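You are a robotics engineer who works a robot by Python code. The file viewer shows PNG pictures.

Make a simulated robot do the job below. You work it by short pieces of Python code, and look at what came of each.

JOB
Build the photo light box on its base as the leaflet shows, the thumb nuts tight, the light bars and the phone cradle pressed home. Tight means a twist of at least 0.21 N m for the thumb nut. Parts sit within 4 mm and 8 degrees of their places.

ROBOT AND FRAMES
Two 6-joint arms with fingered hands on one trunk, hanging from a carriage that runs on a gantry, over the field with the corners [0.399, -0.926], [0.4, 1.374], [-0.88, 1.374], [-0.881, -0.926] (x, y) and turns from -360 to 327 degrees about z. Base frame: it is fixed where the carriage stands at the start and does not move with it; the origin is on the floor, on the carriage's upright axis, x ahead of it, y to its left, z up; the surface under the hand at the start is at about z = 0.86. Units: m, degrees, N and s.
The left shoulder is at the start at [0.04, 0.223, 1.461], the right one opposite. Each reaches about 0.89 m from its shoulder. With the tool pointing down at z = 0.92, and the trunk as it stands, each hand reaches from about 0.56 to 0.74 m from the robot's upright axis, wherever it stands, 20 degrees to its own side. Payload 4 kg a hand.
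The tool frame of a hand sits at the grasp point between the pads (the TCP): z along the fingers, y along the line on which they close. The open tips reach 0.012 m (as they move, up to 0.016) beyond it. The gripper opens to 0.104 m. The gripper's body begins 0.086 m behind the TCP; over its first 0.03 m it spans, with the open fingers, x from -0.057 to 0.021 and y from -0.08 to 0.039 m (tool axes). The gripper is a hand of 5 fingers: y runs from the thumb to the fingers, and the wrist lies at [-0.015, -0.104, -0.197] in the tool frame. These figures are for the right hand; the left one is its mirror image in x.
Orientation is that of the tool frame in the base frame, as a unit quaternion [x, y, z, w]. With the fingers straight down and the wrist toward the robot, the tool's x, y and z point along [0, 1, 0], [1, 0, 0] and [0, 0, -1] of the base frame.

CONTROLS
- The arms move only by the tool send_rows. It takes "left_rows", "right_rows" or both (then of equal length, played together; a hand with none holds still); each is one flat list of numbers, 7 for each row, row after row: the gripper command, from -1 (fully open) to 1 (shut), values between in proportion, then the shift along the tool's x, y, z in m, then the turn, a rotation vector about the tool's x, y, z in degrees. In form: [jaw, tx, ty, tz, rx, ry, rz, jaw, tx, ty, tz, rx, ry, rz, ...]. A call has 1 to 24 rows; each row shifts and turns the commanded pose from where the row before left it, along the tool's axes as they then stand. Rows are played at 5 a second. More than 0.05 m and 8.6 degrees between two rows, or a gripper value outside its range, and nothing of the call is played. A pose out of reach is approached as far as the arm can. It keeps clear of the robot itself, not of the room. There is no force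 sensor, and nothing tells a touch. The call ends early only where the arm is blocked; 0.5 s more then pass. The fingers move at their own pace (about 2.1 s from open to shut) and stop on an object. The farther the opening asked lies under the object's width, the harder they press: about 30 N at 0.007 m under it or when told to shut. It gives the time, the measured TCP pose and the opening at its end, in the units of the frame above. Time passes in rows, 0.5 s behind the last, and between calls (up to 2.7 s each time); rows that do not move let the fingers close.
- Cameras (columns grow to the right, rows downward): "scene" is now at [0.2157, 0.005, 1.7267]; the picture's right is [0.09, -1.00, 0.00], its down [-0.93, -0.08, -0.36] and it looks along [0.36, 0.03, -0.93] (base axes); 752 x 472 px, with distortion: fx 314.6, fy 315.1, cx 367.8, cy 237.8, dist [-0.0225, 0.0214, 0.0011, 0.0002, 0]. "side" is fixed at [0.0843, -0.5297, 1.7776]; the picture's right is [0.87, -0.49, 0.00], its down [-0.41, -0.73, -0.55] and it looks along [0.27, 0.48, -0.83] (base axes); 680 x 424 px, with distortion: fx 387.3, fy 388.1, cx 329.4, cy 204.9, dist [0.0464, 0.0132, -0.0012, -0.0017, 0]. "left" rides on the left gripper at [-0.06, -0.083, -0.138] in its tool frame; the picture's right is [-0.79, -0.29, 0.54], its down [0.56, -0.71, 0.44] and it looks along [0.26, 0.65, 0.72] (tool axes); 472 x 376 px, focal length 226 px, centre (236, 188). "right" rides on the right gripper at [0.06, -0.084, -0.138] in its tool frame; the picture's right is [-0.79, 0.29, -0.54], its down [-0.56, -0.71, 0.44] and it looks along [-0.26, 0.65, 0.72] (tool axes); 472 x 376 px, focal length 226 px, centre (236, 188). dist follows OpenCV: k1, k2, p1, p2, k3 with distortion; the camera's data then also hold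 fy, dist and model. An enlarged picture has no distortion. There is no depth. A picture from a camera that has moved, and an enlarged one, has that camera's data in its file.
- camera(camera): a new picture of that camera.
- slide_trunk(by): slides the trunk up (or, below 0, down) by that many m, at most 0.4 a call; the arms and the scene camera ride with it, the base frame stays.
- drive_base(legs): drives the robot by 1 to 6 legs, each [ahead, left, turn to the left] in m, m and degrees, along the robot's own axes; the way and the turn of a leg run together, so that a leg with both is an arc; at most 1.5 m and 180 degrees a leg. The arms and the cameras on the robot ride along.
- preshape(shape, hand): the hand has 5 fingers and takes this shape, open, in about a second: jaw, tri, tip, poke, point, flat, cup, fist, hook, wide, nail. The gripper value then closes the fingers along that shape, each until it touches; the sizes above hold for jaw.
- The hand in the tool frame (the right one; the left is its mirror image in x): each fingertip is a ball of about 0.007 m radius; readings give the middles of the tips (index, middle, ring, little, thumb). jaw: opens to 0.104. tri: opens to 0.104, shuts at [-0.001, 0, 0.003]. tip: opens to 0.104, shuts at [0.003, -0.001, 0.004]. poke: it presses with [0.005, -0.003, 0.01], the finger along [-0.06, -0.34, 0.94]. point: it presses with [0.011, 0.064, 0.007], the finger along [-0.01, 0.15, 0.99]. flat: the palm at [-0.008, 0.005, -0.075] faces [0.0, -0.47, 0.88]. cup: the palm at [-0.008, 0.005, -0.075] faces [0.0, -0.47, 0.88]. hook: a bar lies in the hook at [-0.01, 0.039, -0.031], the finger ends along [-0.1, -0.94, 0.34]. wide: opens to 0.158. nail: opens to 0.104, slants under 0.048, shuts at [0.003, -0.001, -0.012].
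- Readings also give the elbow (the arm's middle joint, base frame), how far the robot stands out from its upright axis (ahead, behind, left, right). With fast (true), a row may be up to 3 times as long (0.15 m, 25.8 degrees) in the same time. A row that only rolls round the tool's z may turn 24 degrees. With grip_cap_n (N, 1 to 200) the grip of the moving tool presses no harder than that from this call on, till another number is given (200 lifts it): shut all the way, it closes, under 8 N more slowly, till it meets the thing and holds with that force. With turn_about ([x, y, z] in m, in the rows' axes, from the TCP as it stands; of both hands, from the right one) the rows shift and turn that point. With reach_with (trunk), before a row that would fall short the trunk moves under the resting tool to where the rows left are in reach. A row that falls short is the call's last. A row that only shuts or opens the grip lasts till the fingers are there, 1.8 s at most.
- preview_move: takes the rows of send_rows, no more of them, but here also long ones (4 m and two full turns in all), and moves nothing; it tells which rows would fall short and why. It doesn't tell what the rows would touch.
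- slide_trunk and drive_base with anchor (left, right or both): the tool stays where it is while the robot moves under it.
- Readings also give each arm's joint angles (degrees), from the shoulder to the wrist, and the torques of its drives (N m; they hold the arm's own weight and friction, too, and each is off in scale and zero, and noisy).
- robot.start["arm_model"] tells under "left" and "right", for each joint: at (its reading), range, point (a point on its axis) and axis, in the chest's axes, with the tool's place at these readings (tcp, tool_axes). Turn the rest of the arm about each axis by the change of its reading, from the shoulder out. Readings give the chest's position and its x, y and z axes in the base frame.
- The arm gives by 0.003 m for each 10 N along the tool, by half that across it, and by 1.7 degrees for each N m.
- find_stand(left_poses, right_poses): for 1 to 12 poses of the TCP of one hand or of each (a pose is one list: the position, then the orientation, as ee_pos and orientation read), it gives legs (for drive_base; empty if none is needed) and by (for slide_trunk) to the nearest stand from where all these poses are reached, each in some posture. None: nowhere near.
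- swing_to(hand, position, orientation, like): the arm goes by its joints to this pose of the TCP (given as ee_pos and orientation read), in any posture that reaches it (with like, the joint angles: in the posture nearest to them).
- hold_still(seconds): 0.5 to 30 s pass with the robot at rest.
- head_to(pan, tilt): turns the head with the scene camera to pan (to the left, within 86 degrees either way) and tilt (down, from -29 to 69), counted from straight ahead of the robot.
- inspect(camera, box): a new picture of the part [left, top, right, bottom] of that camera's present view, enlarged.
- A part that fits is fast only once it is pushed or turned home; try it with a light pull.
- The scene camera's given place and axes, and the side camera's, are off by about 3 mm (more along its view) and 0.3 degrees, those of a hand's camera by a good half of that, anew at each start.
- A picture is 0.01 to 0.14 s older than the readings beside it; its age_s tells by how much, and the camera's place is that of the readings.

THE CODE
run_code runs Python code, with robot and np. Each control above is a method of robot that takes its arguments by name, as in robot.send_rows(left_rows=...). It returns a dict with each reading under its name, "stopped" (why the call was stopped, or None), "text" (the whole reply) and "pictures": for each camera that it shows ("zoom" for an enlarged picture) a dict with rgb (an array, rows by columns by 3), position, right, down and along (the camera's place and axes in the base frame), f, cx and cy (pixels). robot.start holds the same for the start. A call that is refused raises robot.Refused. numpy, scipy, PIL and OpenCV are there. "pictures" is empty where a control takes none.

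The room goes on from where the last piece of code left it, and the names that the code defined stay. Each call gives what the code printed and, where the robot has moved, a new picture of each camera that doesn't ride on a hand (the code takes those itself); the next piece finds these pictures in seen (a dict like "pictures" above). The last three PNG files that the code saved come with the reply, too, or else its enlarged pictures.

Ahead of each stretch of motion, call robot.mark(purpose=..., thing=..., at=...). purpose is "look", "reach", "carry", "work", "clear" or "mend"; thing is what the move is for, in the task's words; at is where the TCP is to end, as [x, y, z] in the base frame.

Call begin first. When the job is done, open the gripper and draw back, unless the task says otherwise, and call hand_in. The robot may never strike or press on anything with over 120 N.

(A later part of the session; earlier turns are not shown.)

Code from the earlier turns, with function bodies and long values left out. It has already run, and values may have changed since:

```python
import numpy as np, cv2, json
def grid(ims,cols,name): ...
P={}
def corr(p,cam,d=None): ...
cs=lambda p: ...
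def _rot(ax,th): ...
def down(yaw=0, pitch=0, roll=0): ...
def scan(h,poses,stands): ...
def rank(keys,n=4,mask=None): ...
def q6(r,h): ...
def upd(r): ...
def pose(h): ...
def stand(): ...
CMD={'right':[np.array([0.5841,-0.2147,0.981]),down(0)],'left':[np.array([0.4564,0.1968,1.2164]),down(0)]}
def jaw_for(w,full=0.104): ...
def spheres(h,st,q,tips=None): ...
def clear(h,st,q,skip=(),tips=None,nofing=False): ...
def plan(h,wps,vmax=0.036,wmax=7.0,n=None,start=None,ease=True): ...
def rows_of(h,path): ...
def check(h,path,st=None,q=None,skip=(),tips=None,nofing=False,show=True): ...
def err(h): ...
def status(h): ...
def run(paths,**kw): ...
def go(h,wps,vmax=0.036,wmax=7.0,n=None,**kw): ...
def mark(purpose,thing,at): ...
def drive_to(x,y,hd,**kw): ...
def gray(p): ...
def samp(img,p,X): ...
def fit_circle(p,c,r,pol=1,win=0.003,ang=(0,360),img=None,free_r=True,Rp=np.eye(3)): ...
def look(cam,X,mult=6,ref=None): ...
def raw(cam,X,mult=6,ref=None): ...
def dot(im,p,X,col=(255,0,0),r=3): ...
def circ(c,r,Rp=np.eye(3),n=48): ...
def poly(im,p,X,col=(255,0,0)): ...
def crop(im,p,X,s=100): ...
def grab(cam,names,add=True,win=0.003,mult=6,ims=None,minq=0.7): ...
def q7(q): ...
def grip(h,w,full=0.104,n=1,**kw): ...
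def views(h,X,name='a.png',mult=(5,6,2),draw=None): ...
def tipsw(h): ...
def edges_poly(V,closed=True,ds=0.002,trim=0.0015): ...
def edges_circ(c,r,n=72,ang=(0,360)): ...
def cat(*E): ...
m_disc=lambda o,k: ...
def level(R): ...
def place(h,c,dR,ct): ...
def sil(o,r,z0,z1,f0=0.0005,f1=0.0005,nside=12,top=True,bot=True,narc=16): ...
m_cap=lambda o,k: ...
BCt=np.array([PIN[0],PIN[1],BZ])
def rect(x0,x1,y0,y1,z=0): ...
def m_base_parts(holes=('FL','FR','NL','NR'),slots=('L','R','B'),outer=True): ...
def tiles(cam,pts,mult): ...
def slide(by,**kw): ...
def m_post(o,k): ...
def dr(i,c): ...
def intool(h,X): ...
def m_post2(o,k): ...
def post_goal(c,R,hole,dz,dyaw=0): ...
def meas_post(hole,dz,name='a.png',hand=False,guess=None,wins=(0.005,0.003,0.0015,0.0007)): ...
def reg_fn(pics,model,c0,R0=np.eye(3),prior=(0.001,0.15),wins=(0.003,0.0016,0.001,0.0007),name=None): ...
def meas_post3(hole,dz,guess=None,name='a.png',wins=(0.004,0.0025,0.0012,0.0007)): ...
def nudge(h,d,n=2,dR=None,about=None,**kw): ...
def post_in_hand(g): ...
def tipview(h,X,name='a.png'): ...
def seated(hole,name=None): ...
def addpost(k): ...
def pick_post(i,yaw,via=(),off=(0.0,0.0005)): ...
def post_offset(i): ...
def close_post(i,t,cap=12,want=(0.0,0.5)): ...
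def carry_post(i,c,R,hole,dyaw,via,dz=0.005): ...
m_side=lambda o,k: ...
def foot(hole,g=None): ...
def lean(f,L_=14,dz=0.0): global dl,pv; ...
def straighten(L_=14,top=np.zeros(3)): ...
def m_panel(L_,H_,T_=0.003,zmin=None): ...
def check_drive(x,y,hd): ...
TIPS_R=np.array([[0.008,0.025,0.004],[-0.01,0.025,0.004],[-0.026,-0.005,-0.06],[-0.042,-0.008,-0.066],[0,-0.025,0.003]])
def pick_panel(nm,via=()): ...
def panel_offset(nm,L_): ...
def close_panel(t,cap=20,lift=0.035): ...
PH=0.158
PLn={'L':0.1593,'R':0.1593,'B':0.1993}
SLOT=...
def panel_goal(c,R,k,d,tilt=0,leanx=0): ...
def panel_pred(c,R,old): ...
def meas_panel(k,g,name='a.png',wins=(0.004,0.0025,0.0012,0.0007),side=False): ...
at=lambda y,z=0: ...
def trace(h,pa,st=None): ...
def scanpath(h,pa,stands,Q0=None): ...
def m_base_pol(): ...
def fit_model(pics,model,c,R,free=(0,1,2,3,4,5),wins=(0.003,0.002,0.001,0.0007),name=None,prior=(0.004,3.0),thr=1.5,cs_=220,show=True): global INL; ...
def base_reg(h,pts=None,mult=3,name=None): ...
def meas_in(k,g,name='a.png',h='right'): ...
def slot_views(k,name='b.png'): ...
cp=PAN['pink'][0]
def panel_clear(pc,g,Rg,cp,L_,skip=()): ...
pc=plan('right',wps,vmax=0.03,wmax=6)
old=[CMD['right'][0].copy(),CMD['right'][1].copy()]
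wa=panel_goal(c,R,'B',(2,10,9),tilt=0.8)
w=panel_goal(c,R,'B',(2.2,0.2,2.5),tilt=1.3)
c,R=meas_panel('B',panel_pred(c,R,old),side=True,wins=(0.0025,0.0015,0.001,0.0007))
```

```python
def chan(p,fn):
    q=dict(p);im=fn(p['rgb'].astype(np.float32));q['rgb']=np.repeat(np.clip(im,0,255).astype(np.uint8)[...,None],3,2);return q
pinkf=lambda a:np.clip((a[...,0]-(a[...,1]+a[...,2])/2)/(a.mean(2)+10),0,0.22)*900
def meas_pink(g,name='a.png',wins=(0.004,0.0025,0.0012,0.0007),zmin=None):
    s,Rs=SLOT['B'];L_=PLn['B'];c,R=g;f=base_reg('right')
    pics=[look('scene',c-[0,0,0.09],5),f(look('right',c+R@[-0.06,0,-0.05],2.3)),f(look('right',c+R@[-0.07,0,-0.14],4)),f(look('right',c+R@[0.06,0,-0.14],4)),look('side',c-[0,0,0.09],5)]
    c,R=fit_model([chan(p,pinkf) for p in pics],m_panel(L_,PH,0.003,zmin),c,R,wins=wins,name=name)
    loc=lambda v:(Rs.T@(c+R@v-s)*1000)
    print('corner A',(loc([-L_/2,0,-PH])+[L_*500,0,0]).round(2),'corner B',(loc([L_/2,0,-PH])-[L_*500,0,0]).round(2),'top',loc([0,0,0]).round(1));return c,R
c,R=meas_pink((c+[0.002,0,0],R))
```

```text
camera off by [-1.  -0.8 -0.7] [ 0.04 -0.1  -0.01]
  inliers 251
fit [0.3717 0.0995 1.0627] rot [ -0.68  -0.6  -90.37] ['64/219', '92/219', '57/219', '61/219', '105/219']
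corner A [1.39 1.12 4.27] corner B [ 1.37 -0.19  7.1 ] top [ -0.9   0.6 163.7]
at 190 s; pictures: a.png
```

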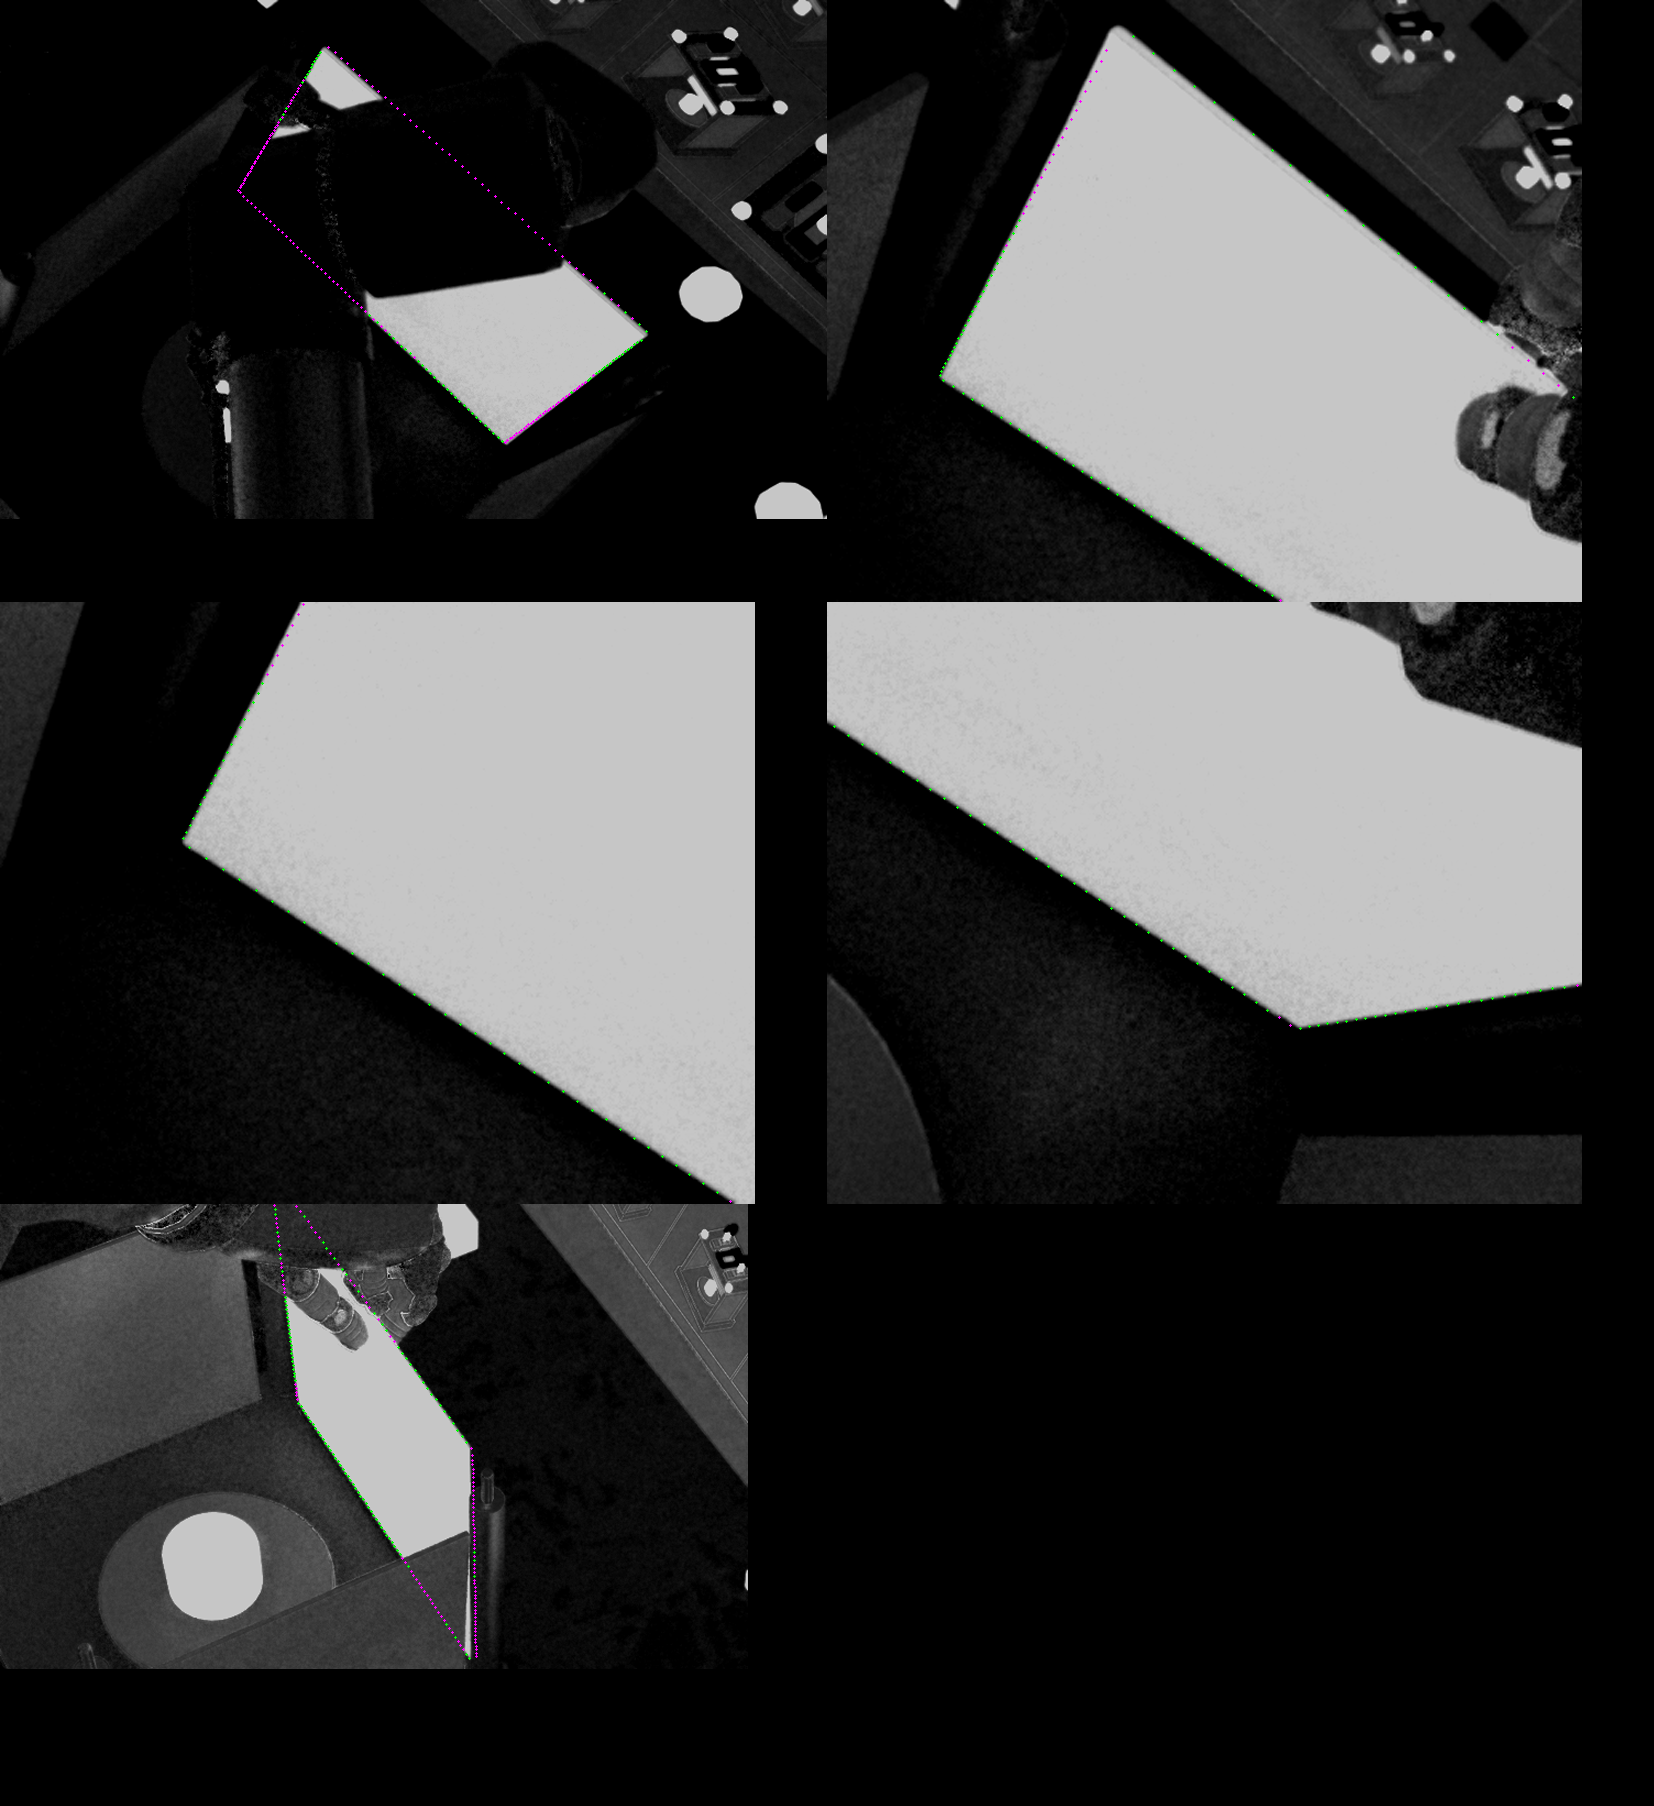

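```python
old=[CMD['right'][0].copy(),CMD['right'][1].copy()]
wa=panel_goal(c,R,'B',(2.0,-0.2,1.2),tilt=1.3);w=panel_goal(c,R,'B',(1.8,-0.4,-1.8),tilt=1.3)
go('right',[wa,w],n=4)
c,R=meas_pink(panel_pred(c,R,old),name=None,wins=(0.002,0.0012,0.0007))
slot_views('B')
```

```text
right tcp [0.3724 0.1038 1.0453] err mm [-1.2  0.5 -1.6] deg [-0.2  -0.23  0.  ] open 0.0003 q [ 22.6  -5.2  67.2 -40.2 -63.2  48.9] t 190.5
  camera off by [-0.2 -2.2 -3.9] [ 0.   -0.08  0.11]
  inliers 231
fit [0.3712 0.1004 1.058 ] rot [ -0.95  -0.73 -90.07] ['34/219', '52/219', '40/219', '47/219', '99/219']
corner A [ 1.21 -0.22 -0.8 ] corner B [ 1.18 -0.46  2.93] top [ -1.8   0.  159. ]
at 191 s; pictures: scene, side, b.png
```

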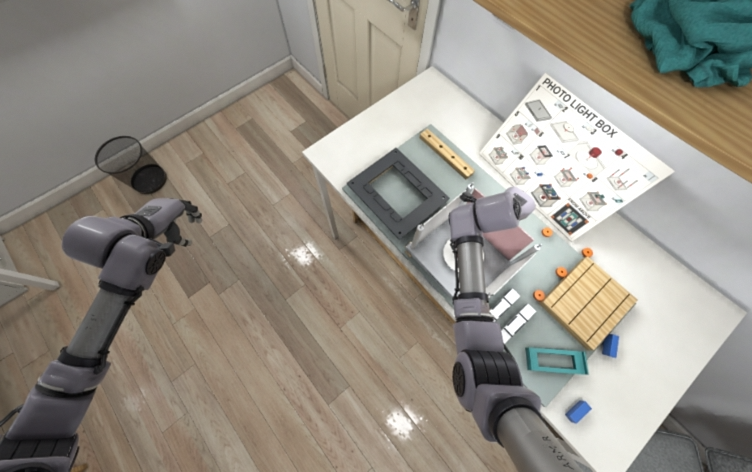

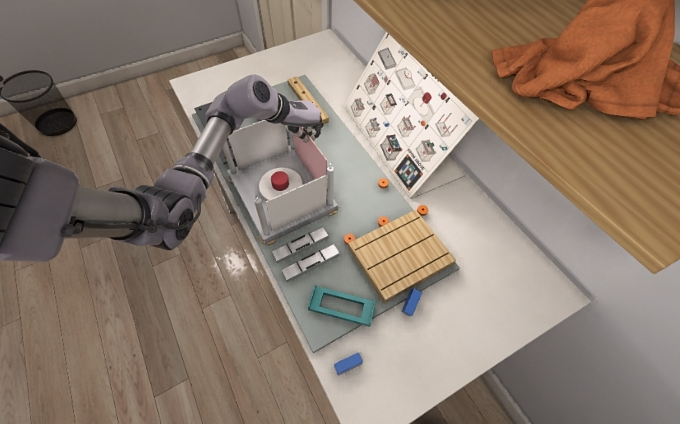

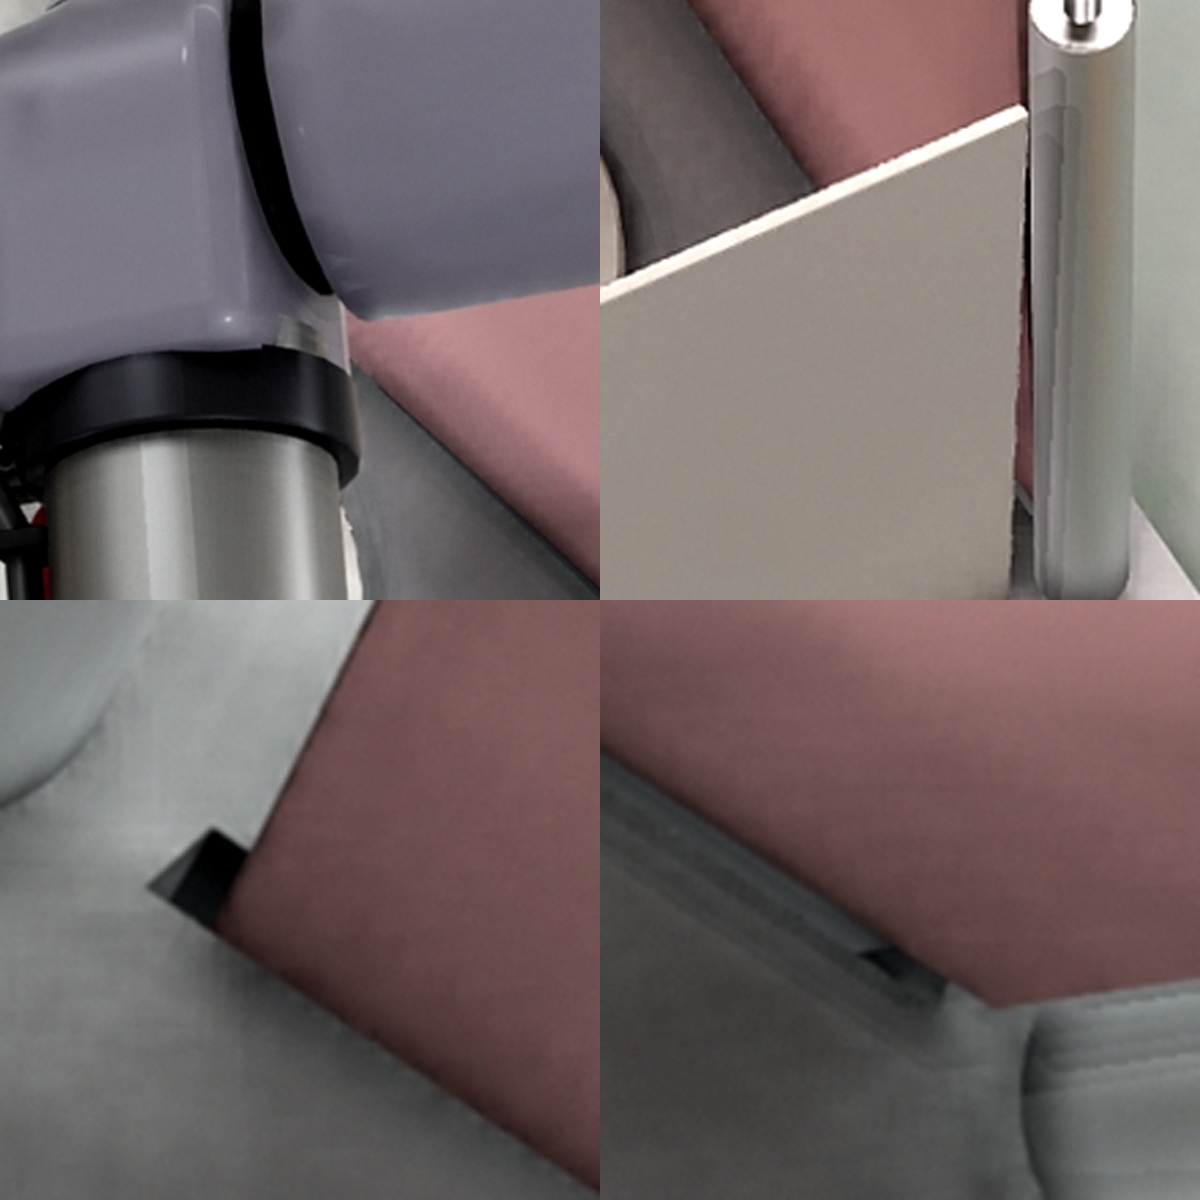

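```python
old=[CMD['right'][0].copy(),CMD['right'][1].copy()]
w1_=panel_goal(c,R,'B',(-0.8,0.1,-3.2),tilt=1.4);w2_=panel_goal(c,R,'B',(-2.0,0.1,-4.4),tilt=0.35)
go('right',[w1_],n=3)
if err('right')[0][2]<-0.6: go('right',[w2_],n=3)
c,R=meas_pink(panel_pred(c+[0,-0.001,0],R,old),name=None,wins=(0.002,0.0012,0.0007),zmin=-0.14)
slot_views('B')
```

```text
right tcp [0.3711 0.1065 1.0446] err mm [-2.5  0.3 -0.4] deg [ 0.29 -0.09 -0.06] open 0.0003 q [ 22.7  -5.4  66.6 -40.5 -62.9  49.3] t 191.5
  camera off by [-1.6 -1.  -1.1] [ 0.01 -0.02  0.1 ]
  inliers 218
fit [0.3693 0.1034 1.0578] rot [ -0.49  -1.68 -89.86] ['31/141', '64/141', '23/141', '14/141', '55/141']
corner A [-0.93  0.04 -1.51] corner B [-0.98  0.47  3.3 ] top [ -4.8  -1.8 158.8]
at 191 s; pictures: scene, side, b.png
```

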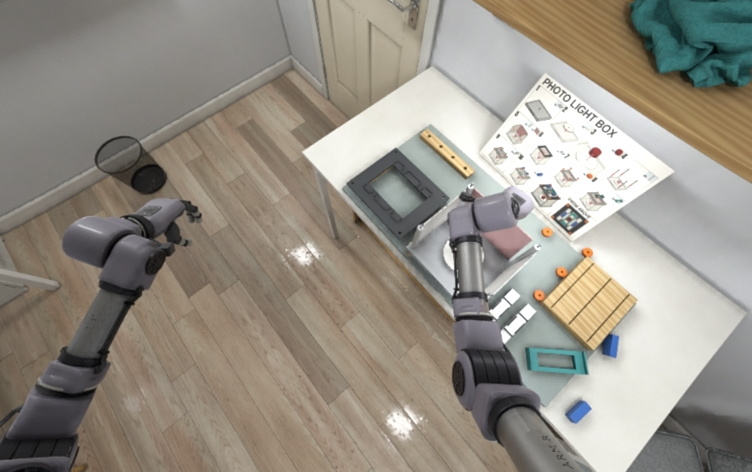

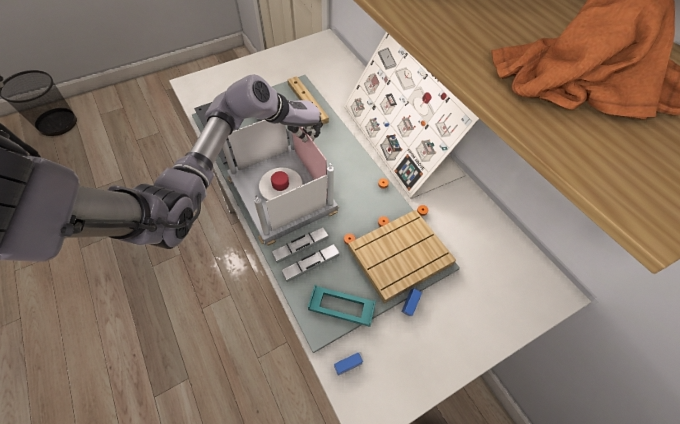

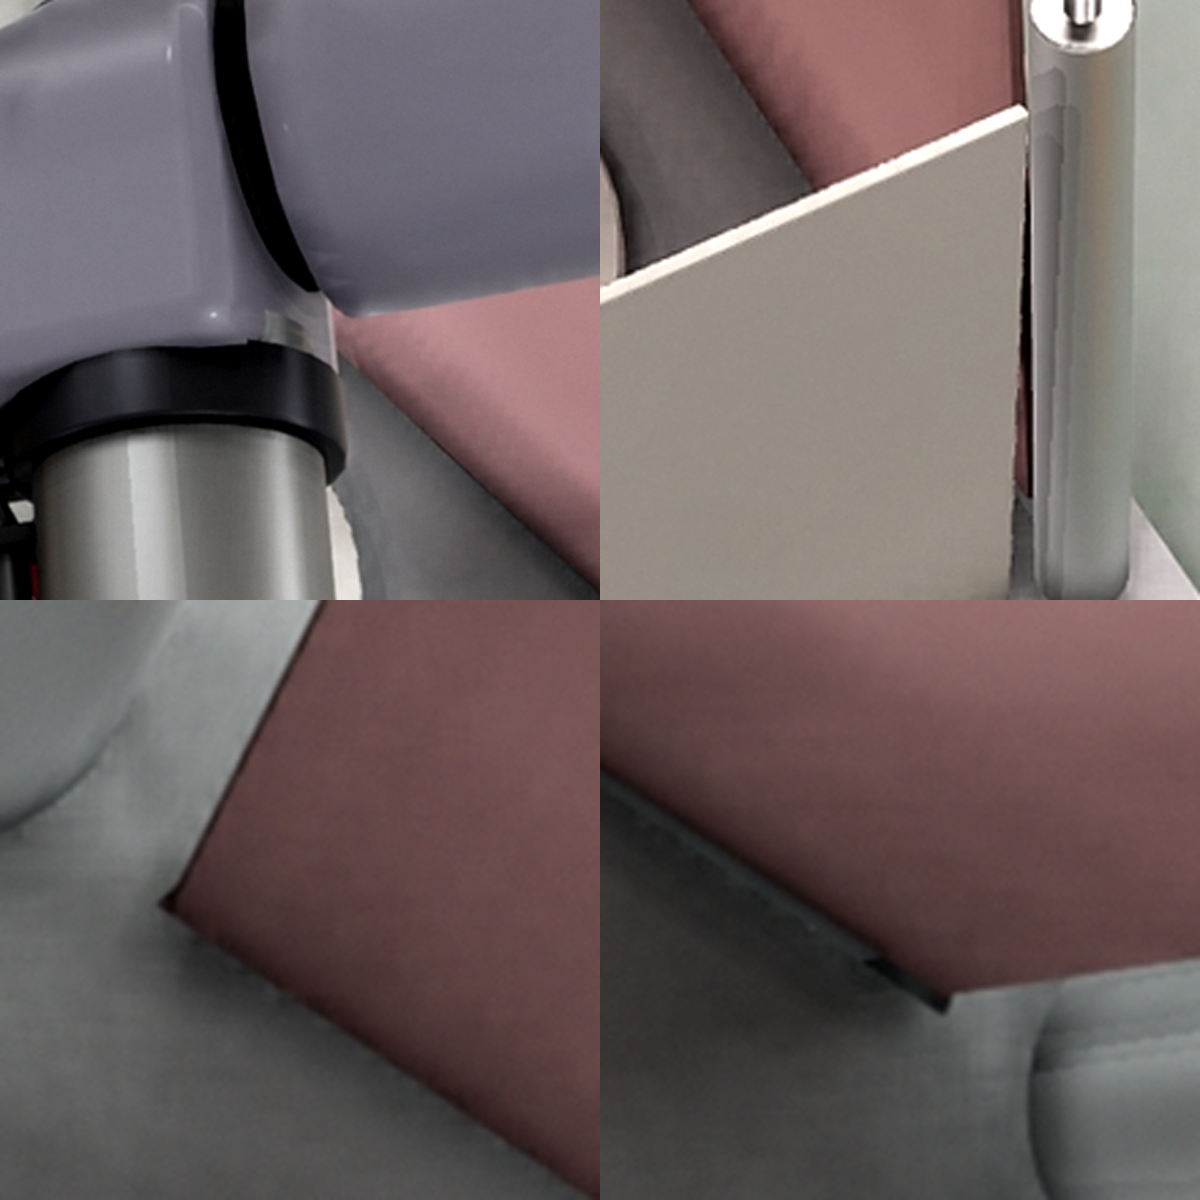

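```python
old=[CMD['right'][0].copy(),CMD['right'][1].copy()]
w2_=panel_goal(c,R,'B',(-1.6,0.4,-3.4),tilt=0.4,leanx=0.3)
go('right',[w2_],n=4)
c,R=meas_pink(panel_pred(c,R,old),name=None,wins=(0.002,0.0012,0.0007),zmin=-0.14)
slot_views('B')
```

```text
right tcp [0.3728 0.1038 1.0408] err mm [-2.1 -0.6 -0.7] deg [-0.13 -0.44  0.17] open 0.0003 q [ 22.5  -5.   66.5 -39.9 -62.1  49.8] t 192.4
  camera off by [-0.5 -2.  -3.5] [-0.04 -0.04  0.07]
  inliers 253
fit [0.3717 0.1021 1.0544] rot [ -1.66  -0.27 -90.41] ['65/141', '26/141', '6/141', '0/141', '95/141']
corner A [-0.08 -1.16 -4.64] corner B [-0.13 -2.56 -0.36] top [ -3.5   0.6 155.4]
at 192 s; pictures: scene, side, b.png
```

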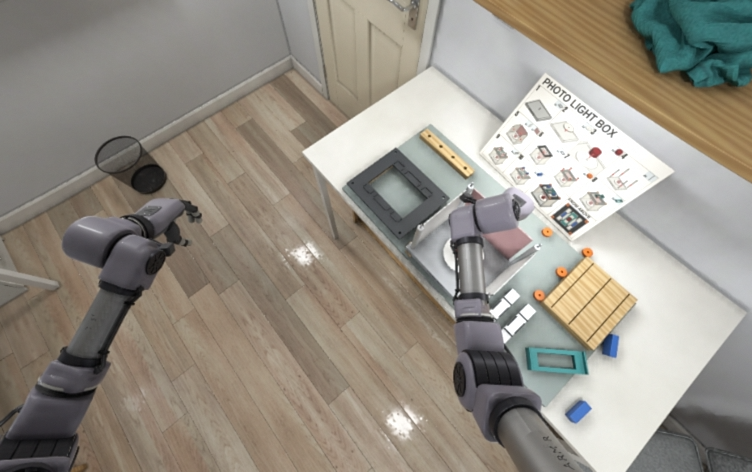

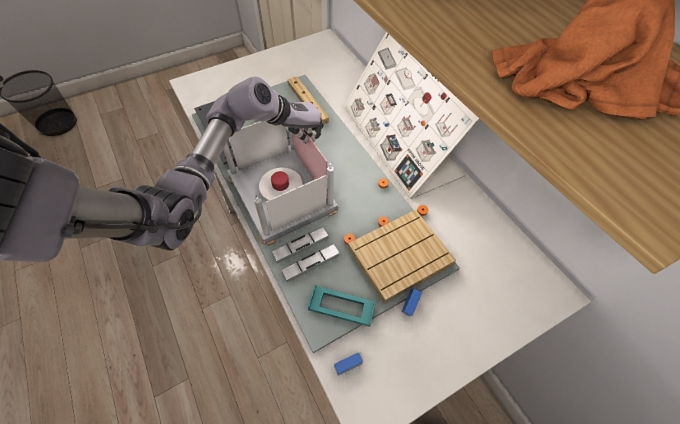

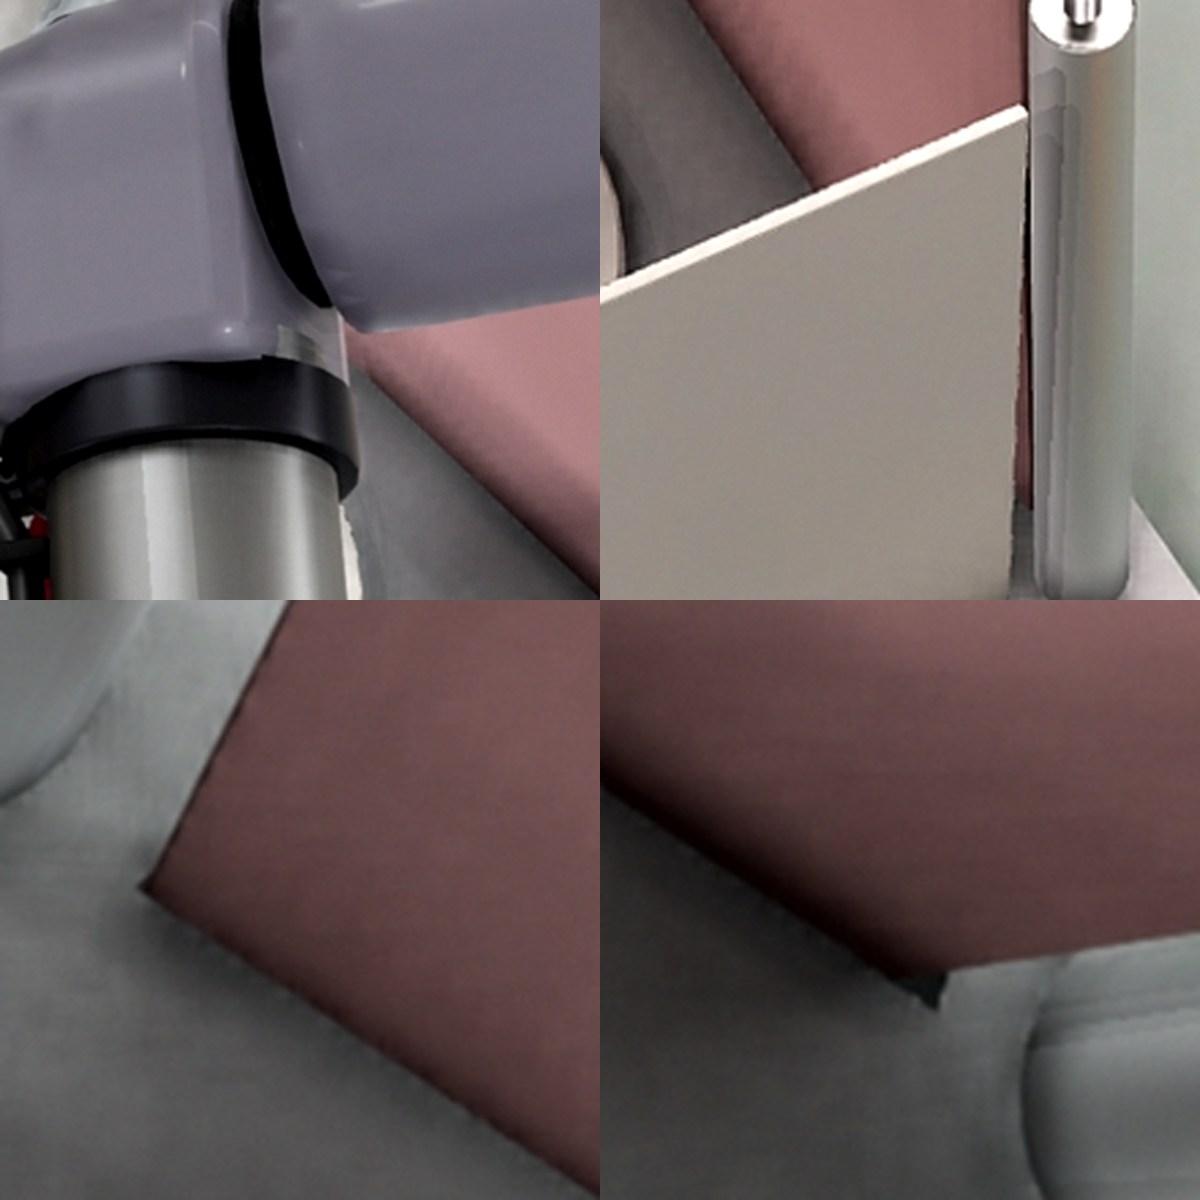

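```python
p,Rt=CMD['right']
go('right',[(p+[0,-0.003,-0.012],_rot([1,0,0],np.radians(0.7))@Rt)],n=5)
c,R=meas_in('B',(np.array([0.3711,0.0986,1.0455]),SLOT['B'][1]),h=None)
```

```text
right tcp [0.3756 0.102  1.0327] err mm [0.7 0.6 3.2] deg [ 0.15 -0.57  0.06] open 0.0003 q [ 21.8  -4.4  65.7 -39.5 -60.3  51.1] t 193.6
fit [0.3709 0.0989 1.0436] rot [ -0.45   0.34 -90.66] ['91/141', '74/141']
corner A [ -0.01  -0.43 -13.52] corner B [ -0.03  -2.72 -13.25] top [ -0.2  -0.2 144.6]
at 194 s; pictures: scene, side, a.png
```

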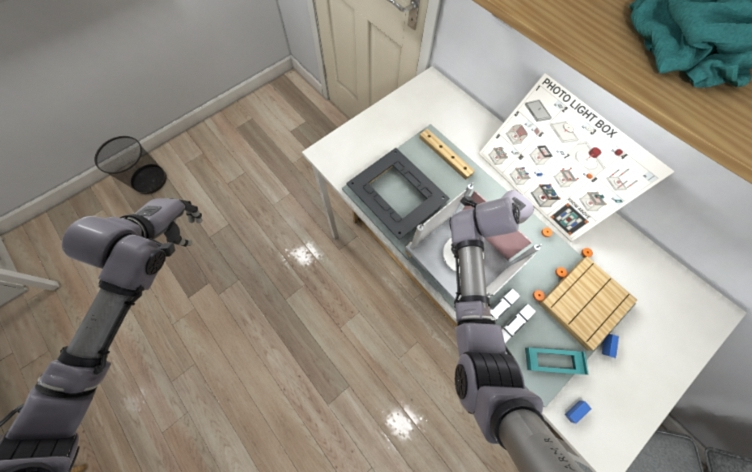

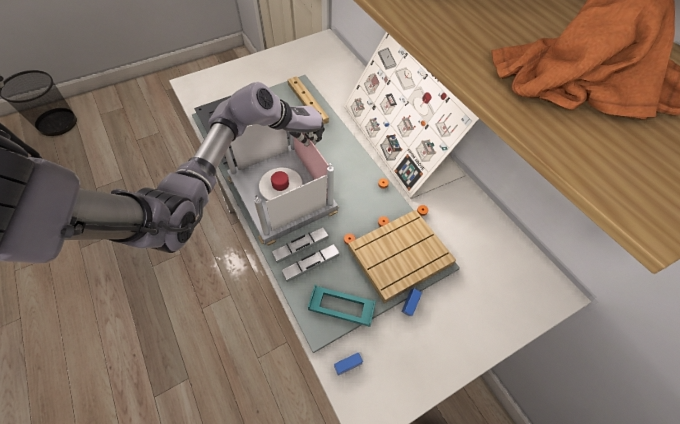

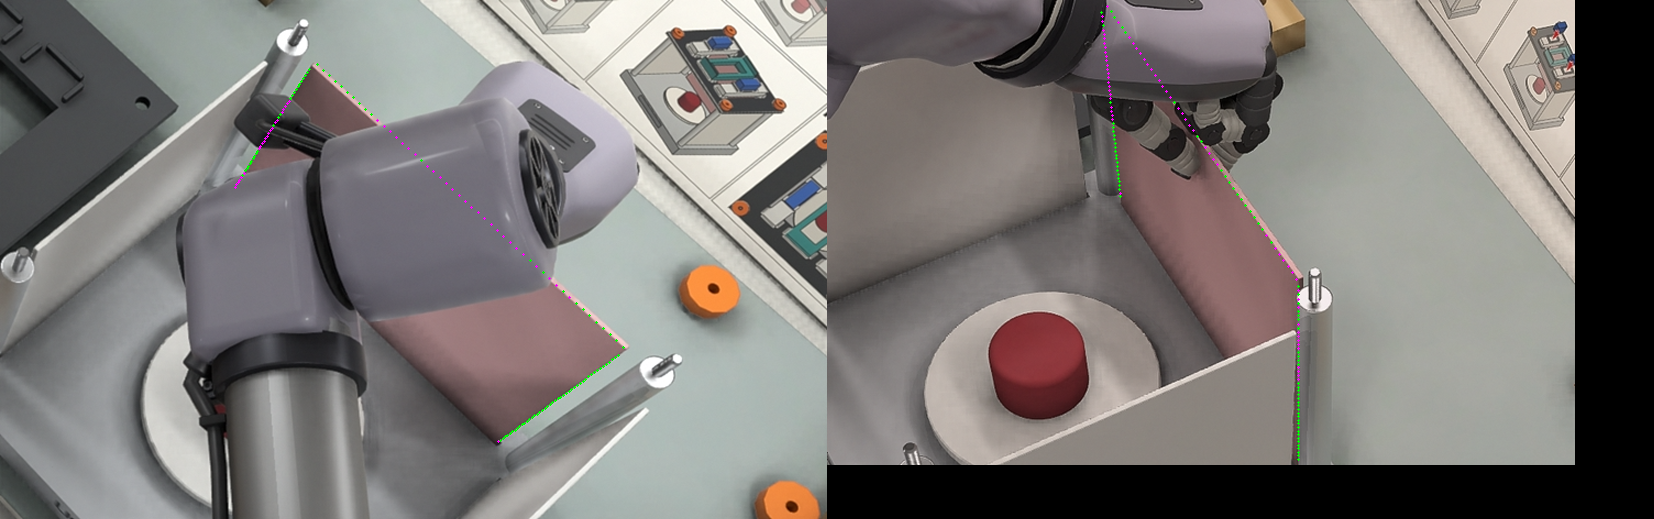

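```python
print([k for k in P.keys()]);print(TIPS_R)
Xf=np.array([0.276,0.388,0.9015])
pf=[look('scene',Xf,5),look('side',Xf,6)]
grid([cv2.resize(p['rgb'],None,fx=1.3,fy=1.3,interpolation=cv2.INTER_CUBIC) for p in pf],2,'a.png')
```

```text
['disc', 'posts', 'frame', 'base', 'bars', 'rack', 'cradle', 'nuts', 'L0', 'R0', 'far', 'frame2', 'posts1', 'rack1', 'small1', 'bars1', 'posts2', 'disc2', 'blk_r']
[[ 0.008  0.025  0.004]
 [-0.01   0.025  0.004]
 [-0.026 -0.005 -0.06 ]
 [-0.042 -0.008 -0.066]
 [ 0.    -0.025  0.003]]
at 194 s; pictures: a.png
```

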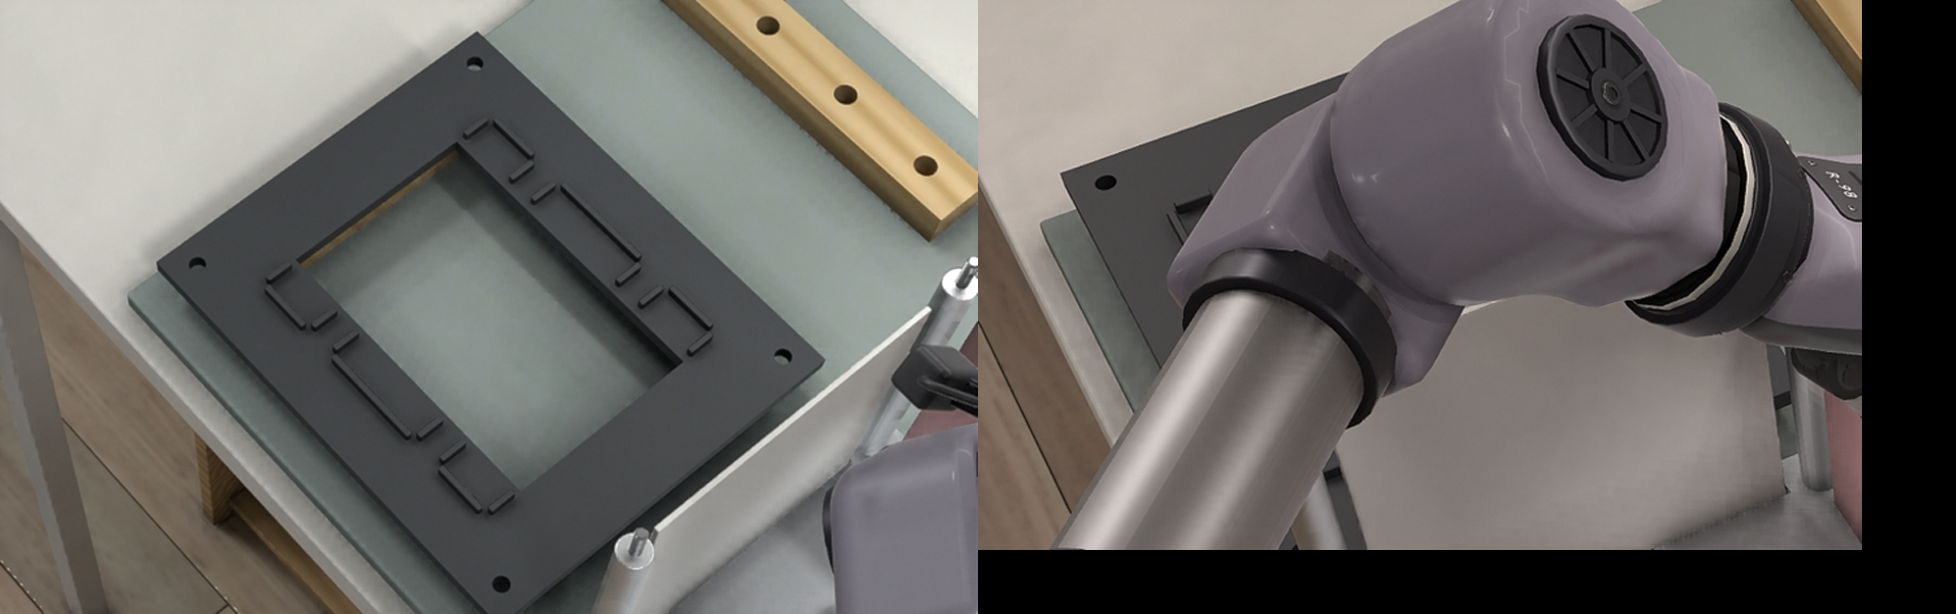

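```python
FT=0.008
def m_frame(o,k,holes=True):
    E=[]
    for ax,(a,b) in enumerate(((0.11,0.13),(0.13,0.11))):
        for sg in(1,-1):
            z=-FT if sg*o[ax]>a else 0
            V=[[sg*a,-b,z],[sg*a,b,z]] if ax==0 else [[-b,sg*a,z],[b,sg*a,z]]
            E.append(edges_poly(V,False,0.004,0.004))
    for ax,(a,b) in enumerate(((0.055,0.085),(0.085,0.055))):
        for sg in(1,-1):
            z=-FT if sg*o[ax]<a else 0
            V=[[sg*a,-b,z],[sg*a,b,z]] if ax==0 else [[-b,sg*a,z],[b,sg*a,z]]
            E.append(edges_poly(V,False,0.004,0.008))
    if holes:
        for sx in(1,-1):
            for sy in(1,-1):E.append(edges_circ([sx*0.095,sy*0.115,0],0.0045,14))
    return cat(*E)
for k in('frame','frame2'):
    v=P[k];print(k,type(v),len(v) if isinstance(v,(list,tuple)) else v.keys())
old_=[]
for k in('frame','frame2'):
    v=P[k];v=v if isinstance(v,(list,tuple)) else ([v] if 'rgb' in v else list(v.values()))
    for p in v: print(p['position'],p['rgb'].shape,p['f'])
cF,RF=fit_model([pf[0]],m_frame,Xf,np.eye(3),free=(0,1,2,5),name='a.png',prior=(0.003,1))
```

```text
frame <class 'tuple'> 2
frame2 <class 'dict'> dict_keys(['position', 'right', 'down', 'along', 'f', 'cx', 'cy', 'age_s', 'rgb'])
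[0.2157 0.005  1.7267] (472, 752, 3) 1877.0
[ 0.0843 -0.5297  1.7776] (423, 680, 3) 2319.1
[ 0.0843 -0.5297  1.7776] (423, 680, 3) 2033.9
fit [0.2757 0.3879 0.899 ] rot [ 0.    0.   -0.01] ['396/434']
at 194 s; pictures: a.png
```

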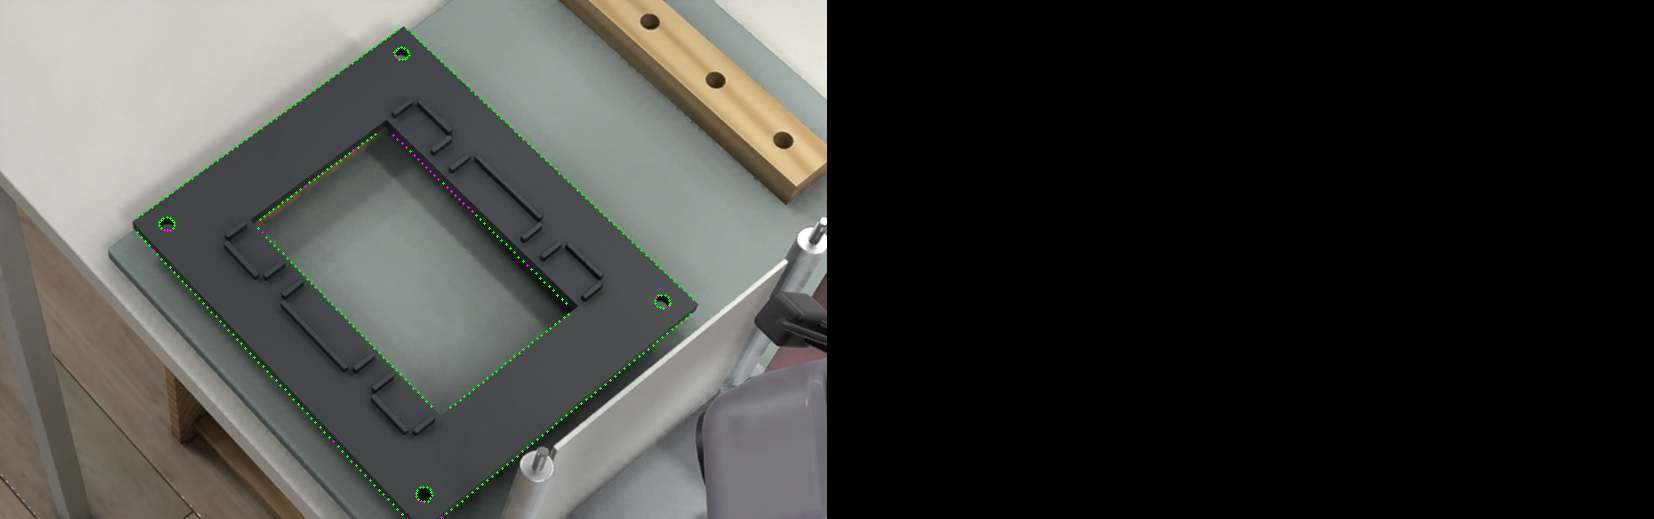

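```python
pics=[pf[0],cs(P['frame'][0]) if False else corr(P['frame'][0],'scene'),corr(P['frame2'],'side')]
for FT in(0.006,0.007,0.008,0.009):
    cF,RF=fit_model(pics,m_frame,Xf,np.eye(3),free=(0,1,2,5),name='a.png',prior=(0.003,1))
FT=0.008
```

```text
fit [0.2768 0.3869 0.9017] rot [0.   0.   0.02] ['166/434', '66/434', '98/434']
fit [0.2762 0.3873 0.9014] rot [ 0.    0.   -0.01] ['84/434', '62/434', '270/434']
fit [0.2762 0.3874 0.9014] rot [ 0.    0.   -0.04] ['105/434', '71/434', '278/434']
fit [0.2762 0.3879 0.9009] rot [ 0.    0.   -0.05] ['91/434', '115/434', '257/434']
at 194 s; pictures: a.png
```

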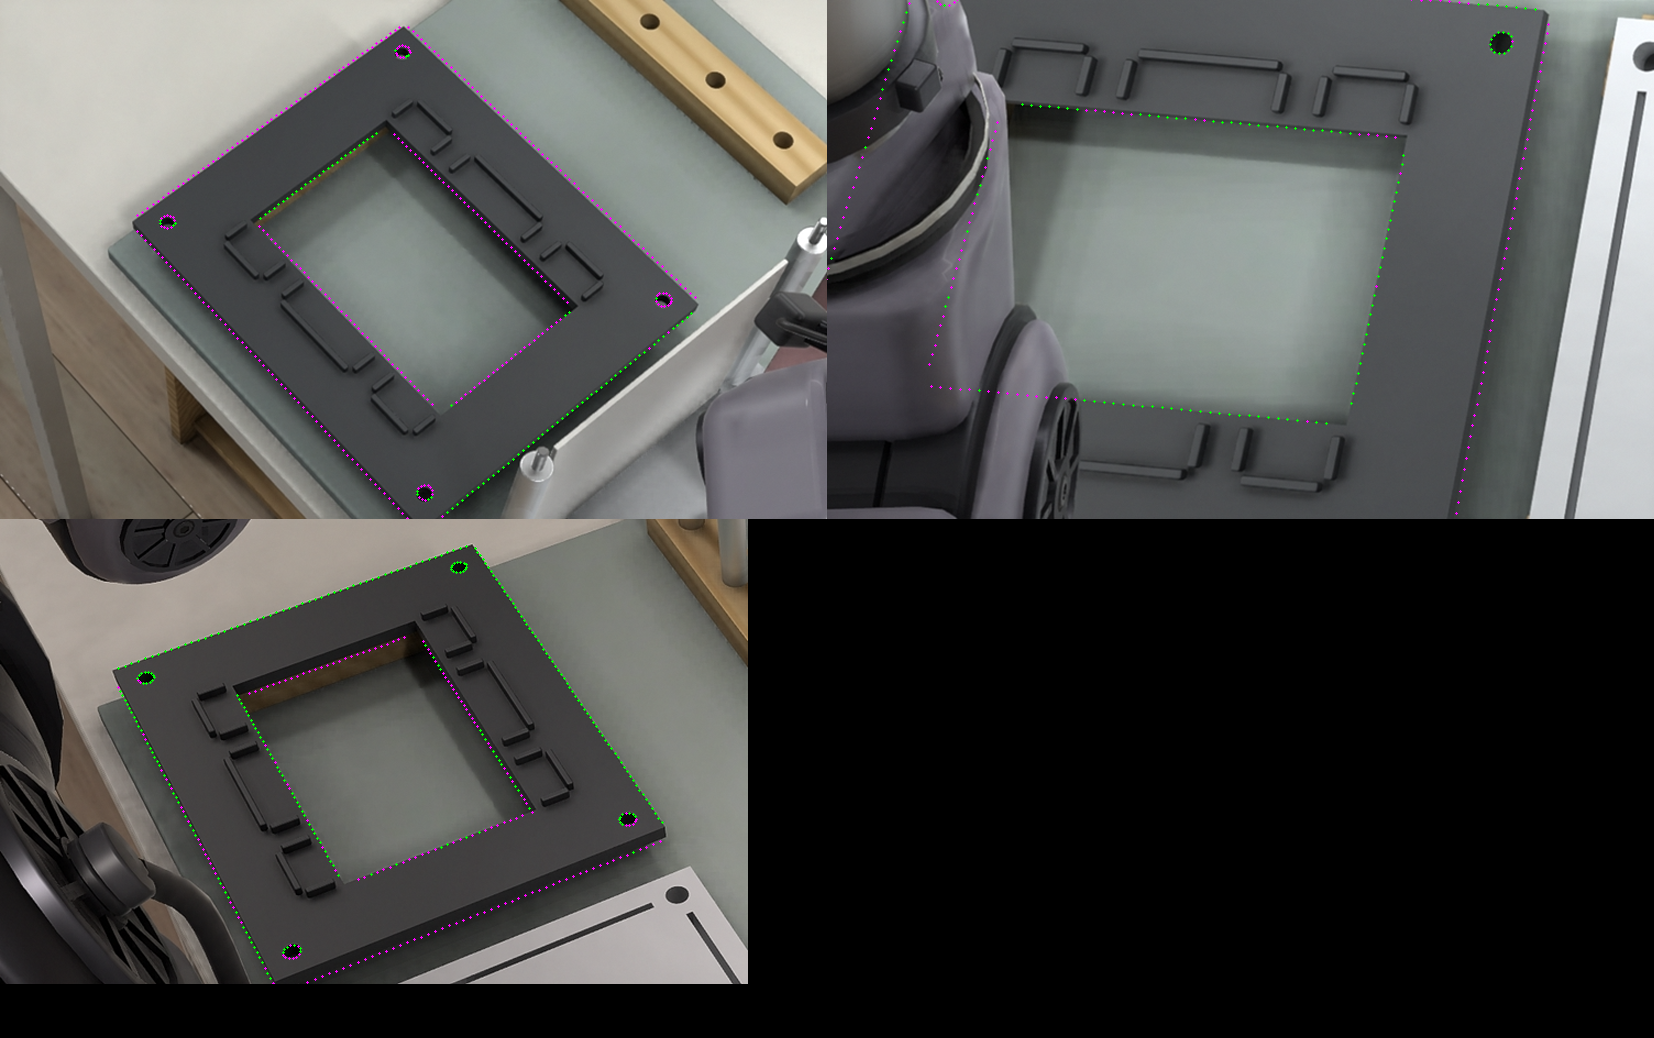

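```python
cF=np.array([0.2762,0.3875,0.9014])
GF={'right':(cF+[-0.0825,-0.056,0.0015],down(0)),'left':(cF+[0.028,0.1075,0.0015],down(-90))}
DF=np.array([BCt[0]-cF[0],BCt[1]-cF[1],0.155])
def fpath(h):
    g,Rg=GF[h];return [(g,Rg),(g+[0,0,0.06],Rg),(g+[0,0,0.12],Rg),(g+[0,0,0.19],Rg)]+[(g+DF*[1,t,0]+[0,0,0.19],Rg) for t in(0.2,0.4,0.6,0.8,1)]+[(g+DF,Rg)]
S=np.array([[x,y,hd,z] for x in np.arange(-0.36,0.06,0.03) for y in np.arange(0.2,0.85,0.04) for hd in range(-70,21,10) for z in(1.42,1.48,1.53)])
mr,dr=scanpath('right',fpath('right'),S);ml,dl=scanpath('left',fpath('left'),S)
m=np.minimum(mr,ml)
for i in np.argsort(-m)[:12]:print(S[i].round(2),mr[i].round(1),ml[i].round(1),dr[i].round(),dl[i].round())
print('lift only')
mr2,dr2=scanpath('right',fpath('right')[:4],S);ml2,dl2=scanpath('left',fpath('left')[:4],S)
m2=np.minimum(mr2,ml2)
for hd in range(-70,21,10):
    k=np.where(S[:,2]==hd)[0];i=k[np.argmax(m2[k])];print(S[i].round(2),mr2[i].round(1),ml2[i].round(1),dr2[i].round(),dl2[i].round())
```

```text
[ -0.18   0.72 -40.     1.48] -17.2 -16.4 26.0 30.0
[ -0.09   0.76 -50.     1.53] -21.1 -12.6 36.0 28.0
[ -0.12   0.76 -50.     1.48] -22.5 0.3 36.0 25.0
[ -0.09   0.76 -50.     1.48] -13.7 -23.1 35.0 23.0
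[ -0.21   0.72 -40.     1.48] -21.7 -23.5 36.0 36.0
[ -0.18   0.72 -40.     1.53] -13.3 -25.9 35.0 36.0
[ -0.15   0.72 -40.     1.53] -5.5 -26.6 25.0 29.0
[ -0.12   0.8  -50.     1.42] -26.9 -8.5 32.0 37.0
[ -0.12   0.76 -50.     1.53] -27.0 -9.1 29.0 36.0
[ -0.09   0.8  -50.     1.48] -27.3 -22.7 31.0 34.0
[ -0.18   0.72 -40.     1.42] -28.1 -16.4 21.0 32.0
[ -0.03   0.8  -60.     1.42] -24.2 -28.9 35.0 19.0
lift only
[  0.     0.84 -70.     1.53] -9.9 5.1 27.0 13.0
[ -0.06   0.84 -60.     1.53] 3.3 6.8 25.0 13.0
[ -0.12   0.84 -50.     1.53] 9.1 6.1 26.0 15.0
[ -0.27   0.84 -40.     1.42] 10.1 12.7 22.0 17.0
[ -0.3    0.76 -30.     1.42] 9.9 10.6 11.0 25.0
[ -0.3    0.68 -20.     1.42] 9.3 6.6 11.0 22.0
[ -0.27   0.6  -10.     1.42] 5.6 0.9 12.0 14.0
[-0.27  0.52  0.    1.42] -5.5 -5.2 12.0 18.0
[-0.3   0.44 10.    1.42] -16.5 -22.0 12.0 14.0
[-0.3   0.36 20.    1.42] -33.5 -38.8 11.0 8.0
at 194 s; pictures: none, as the robot has not moved
```

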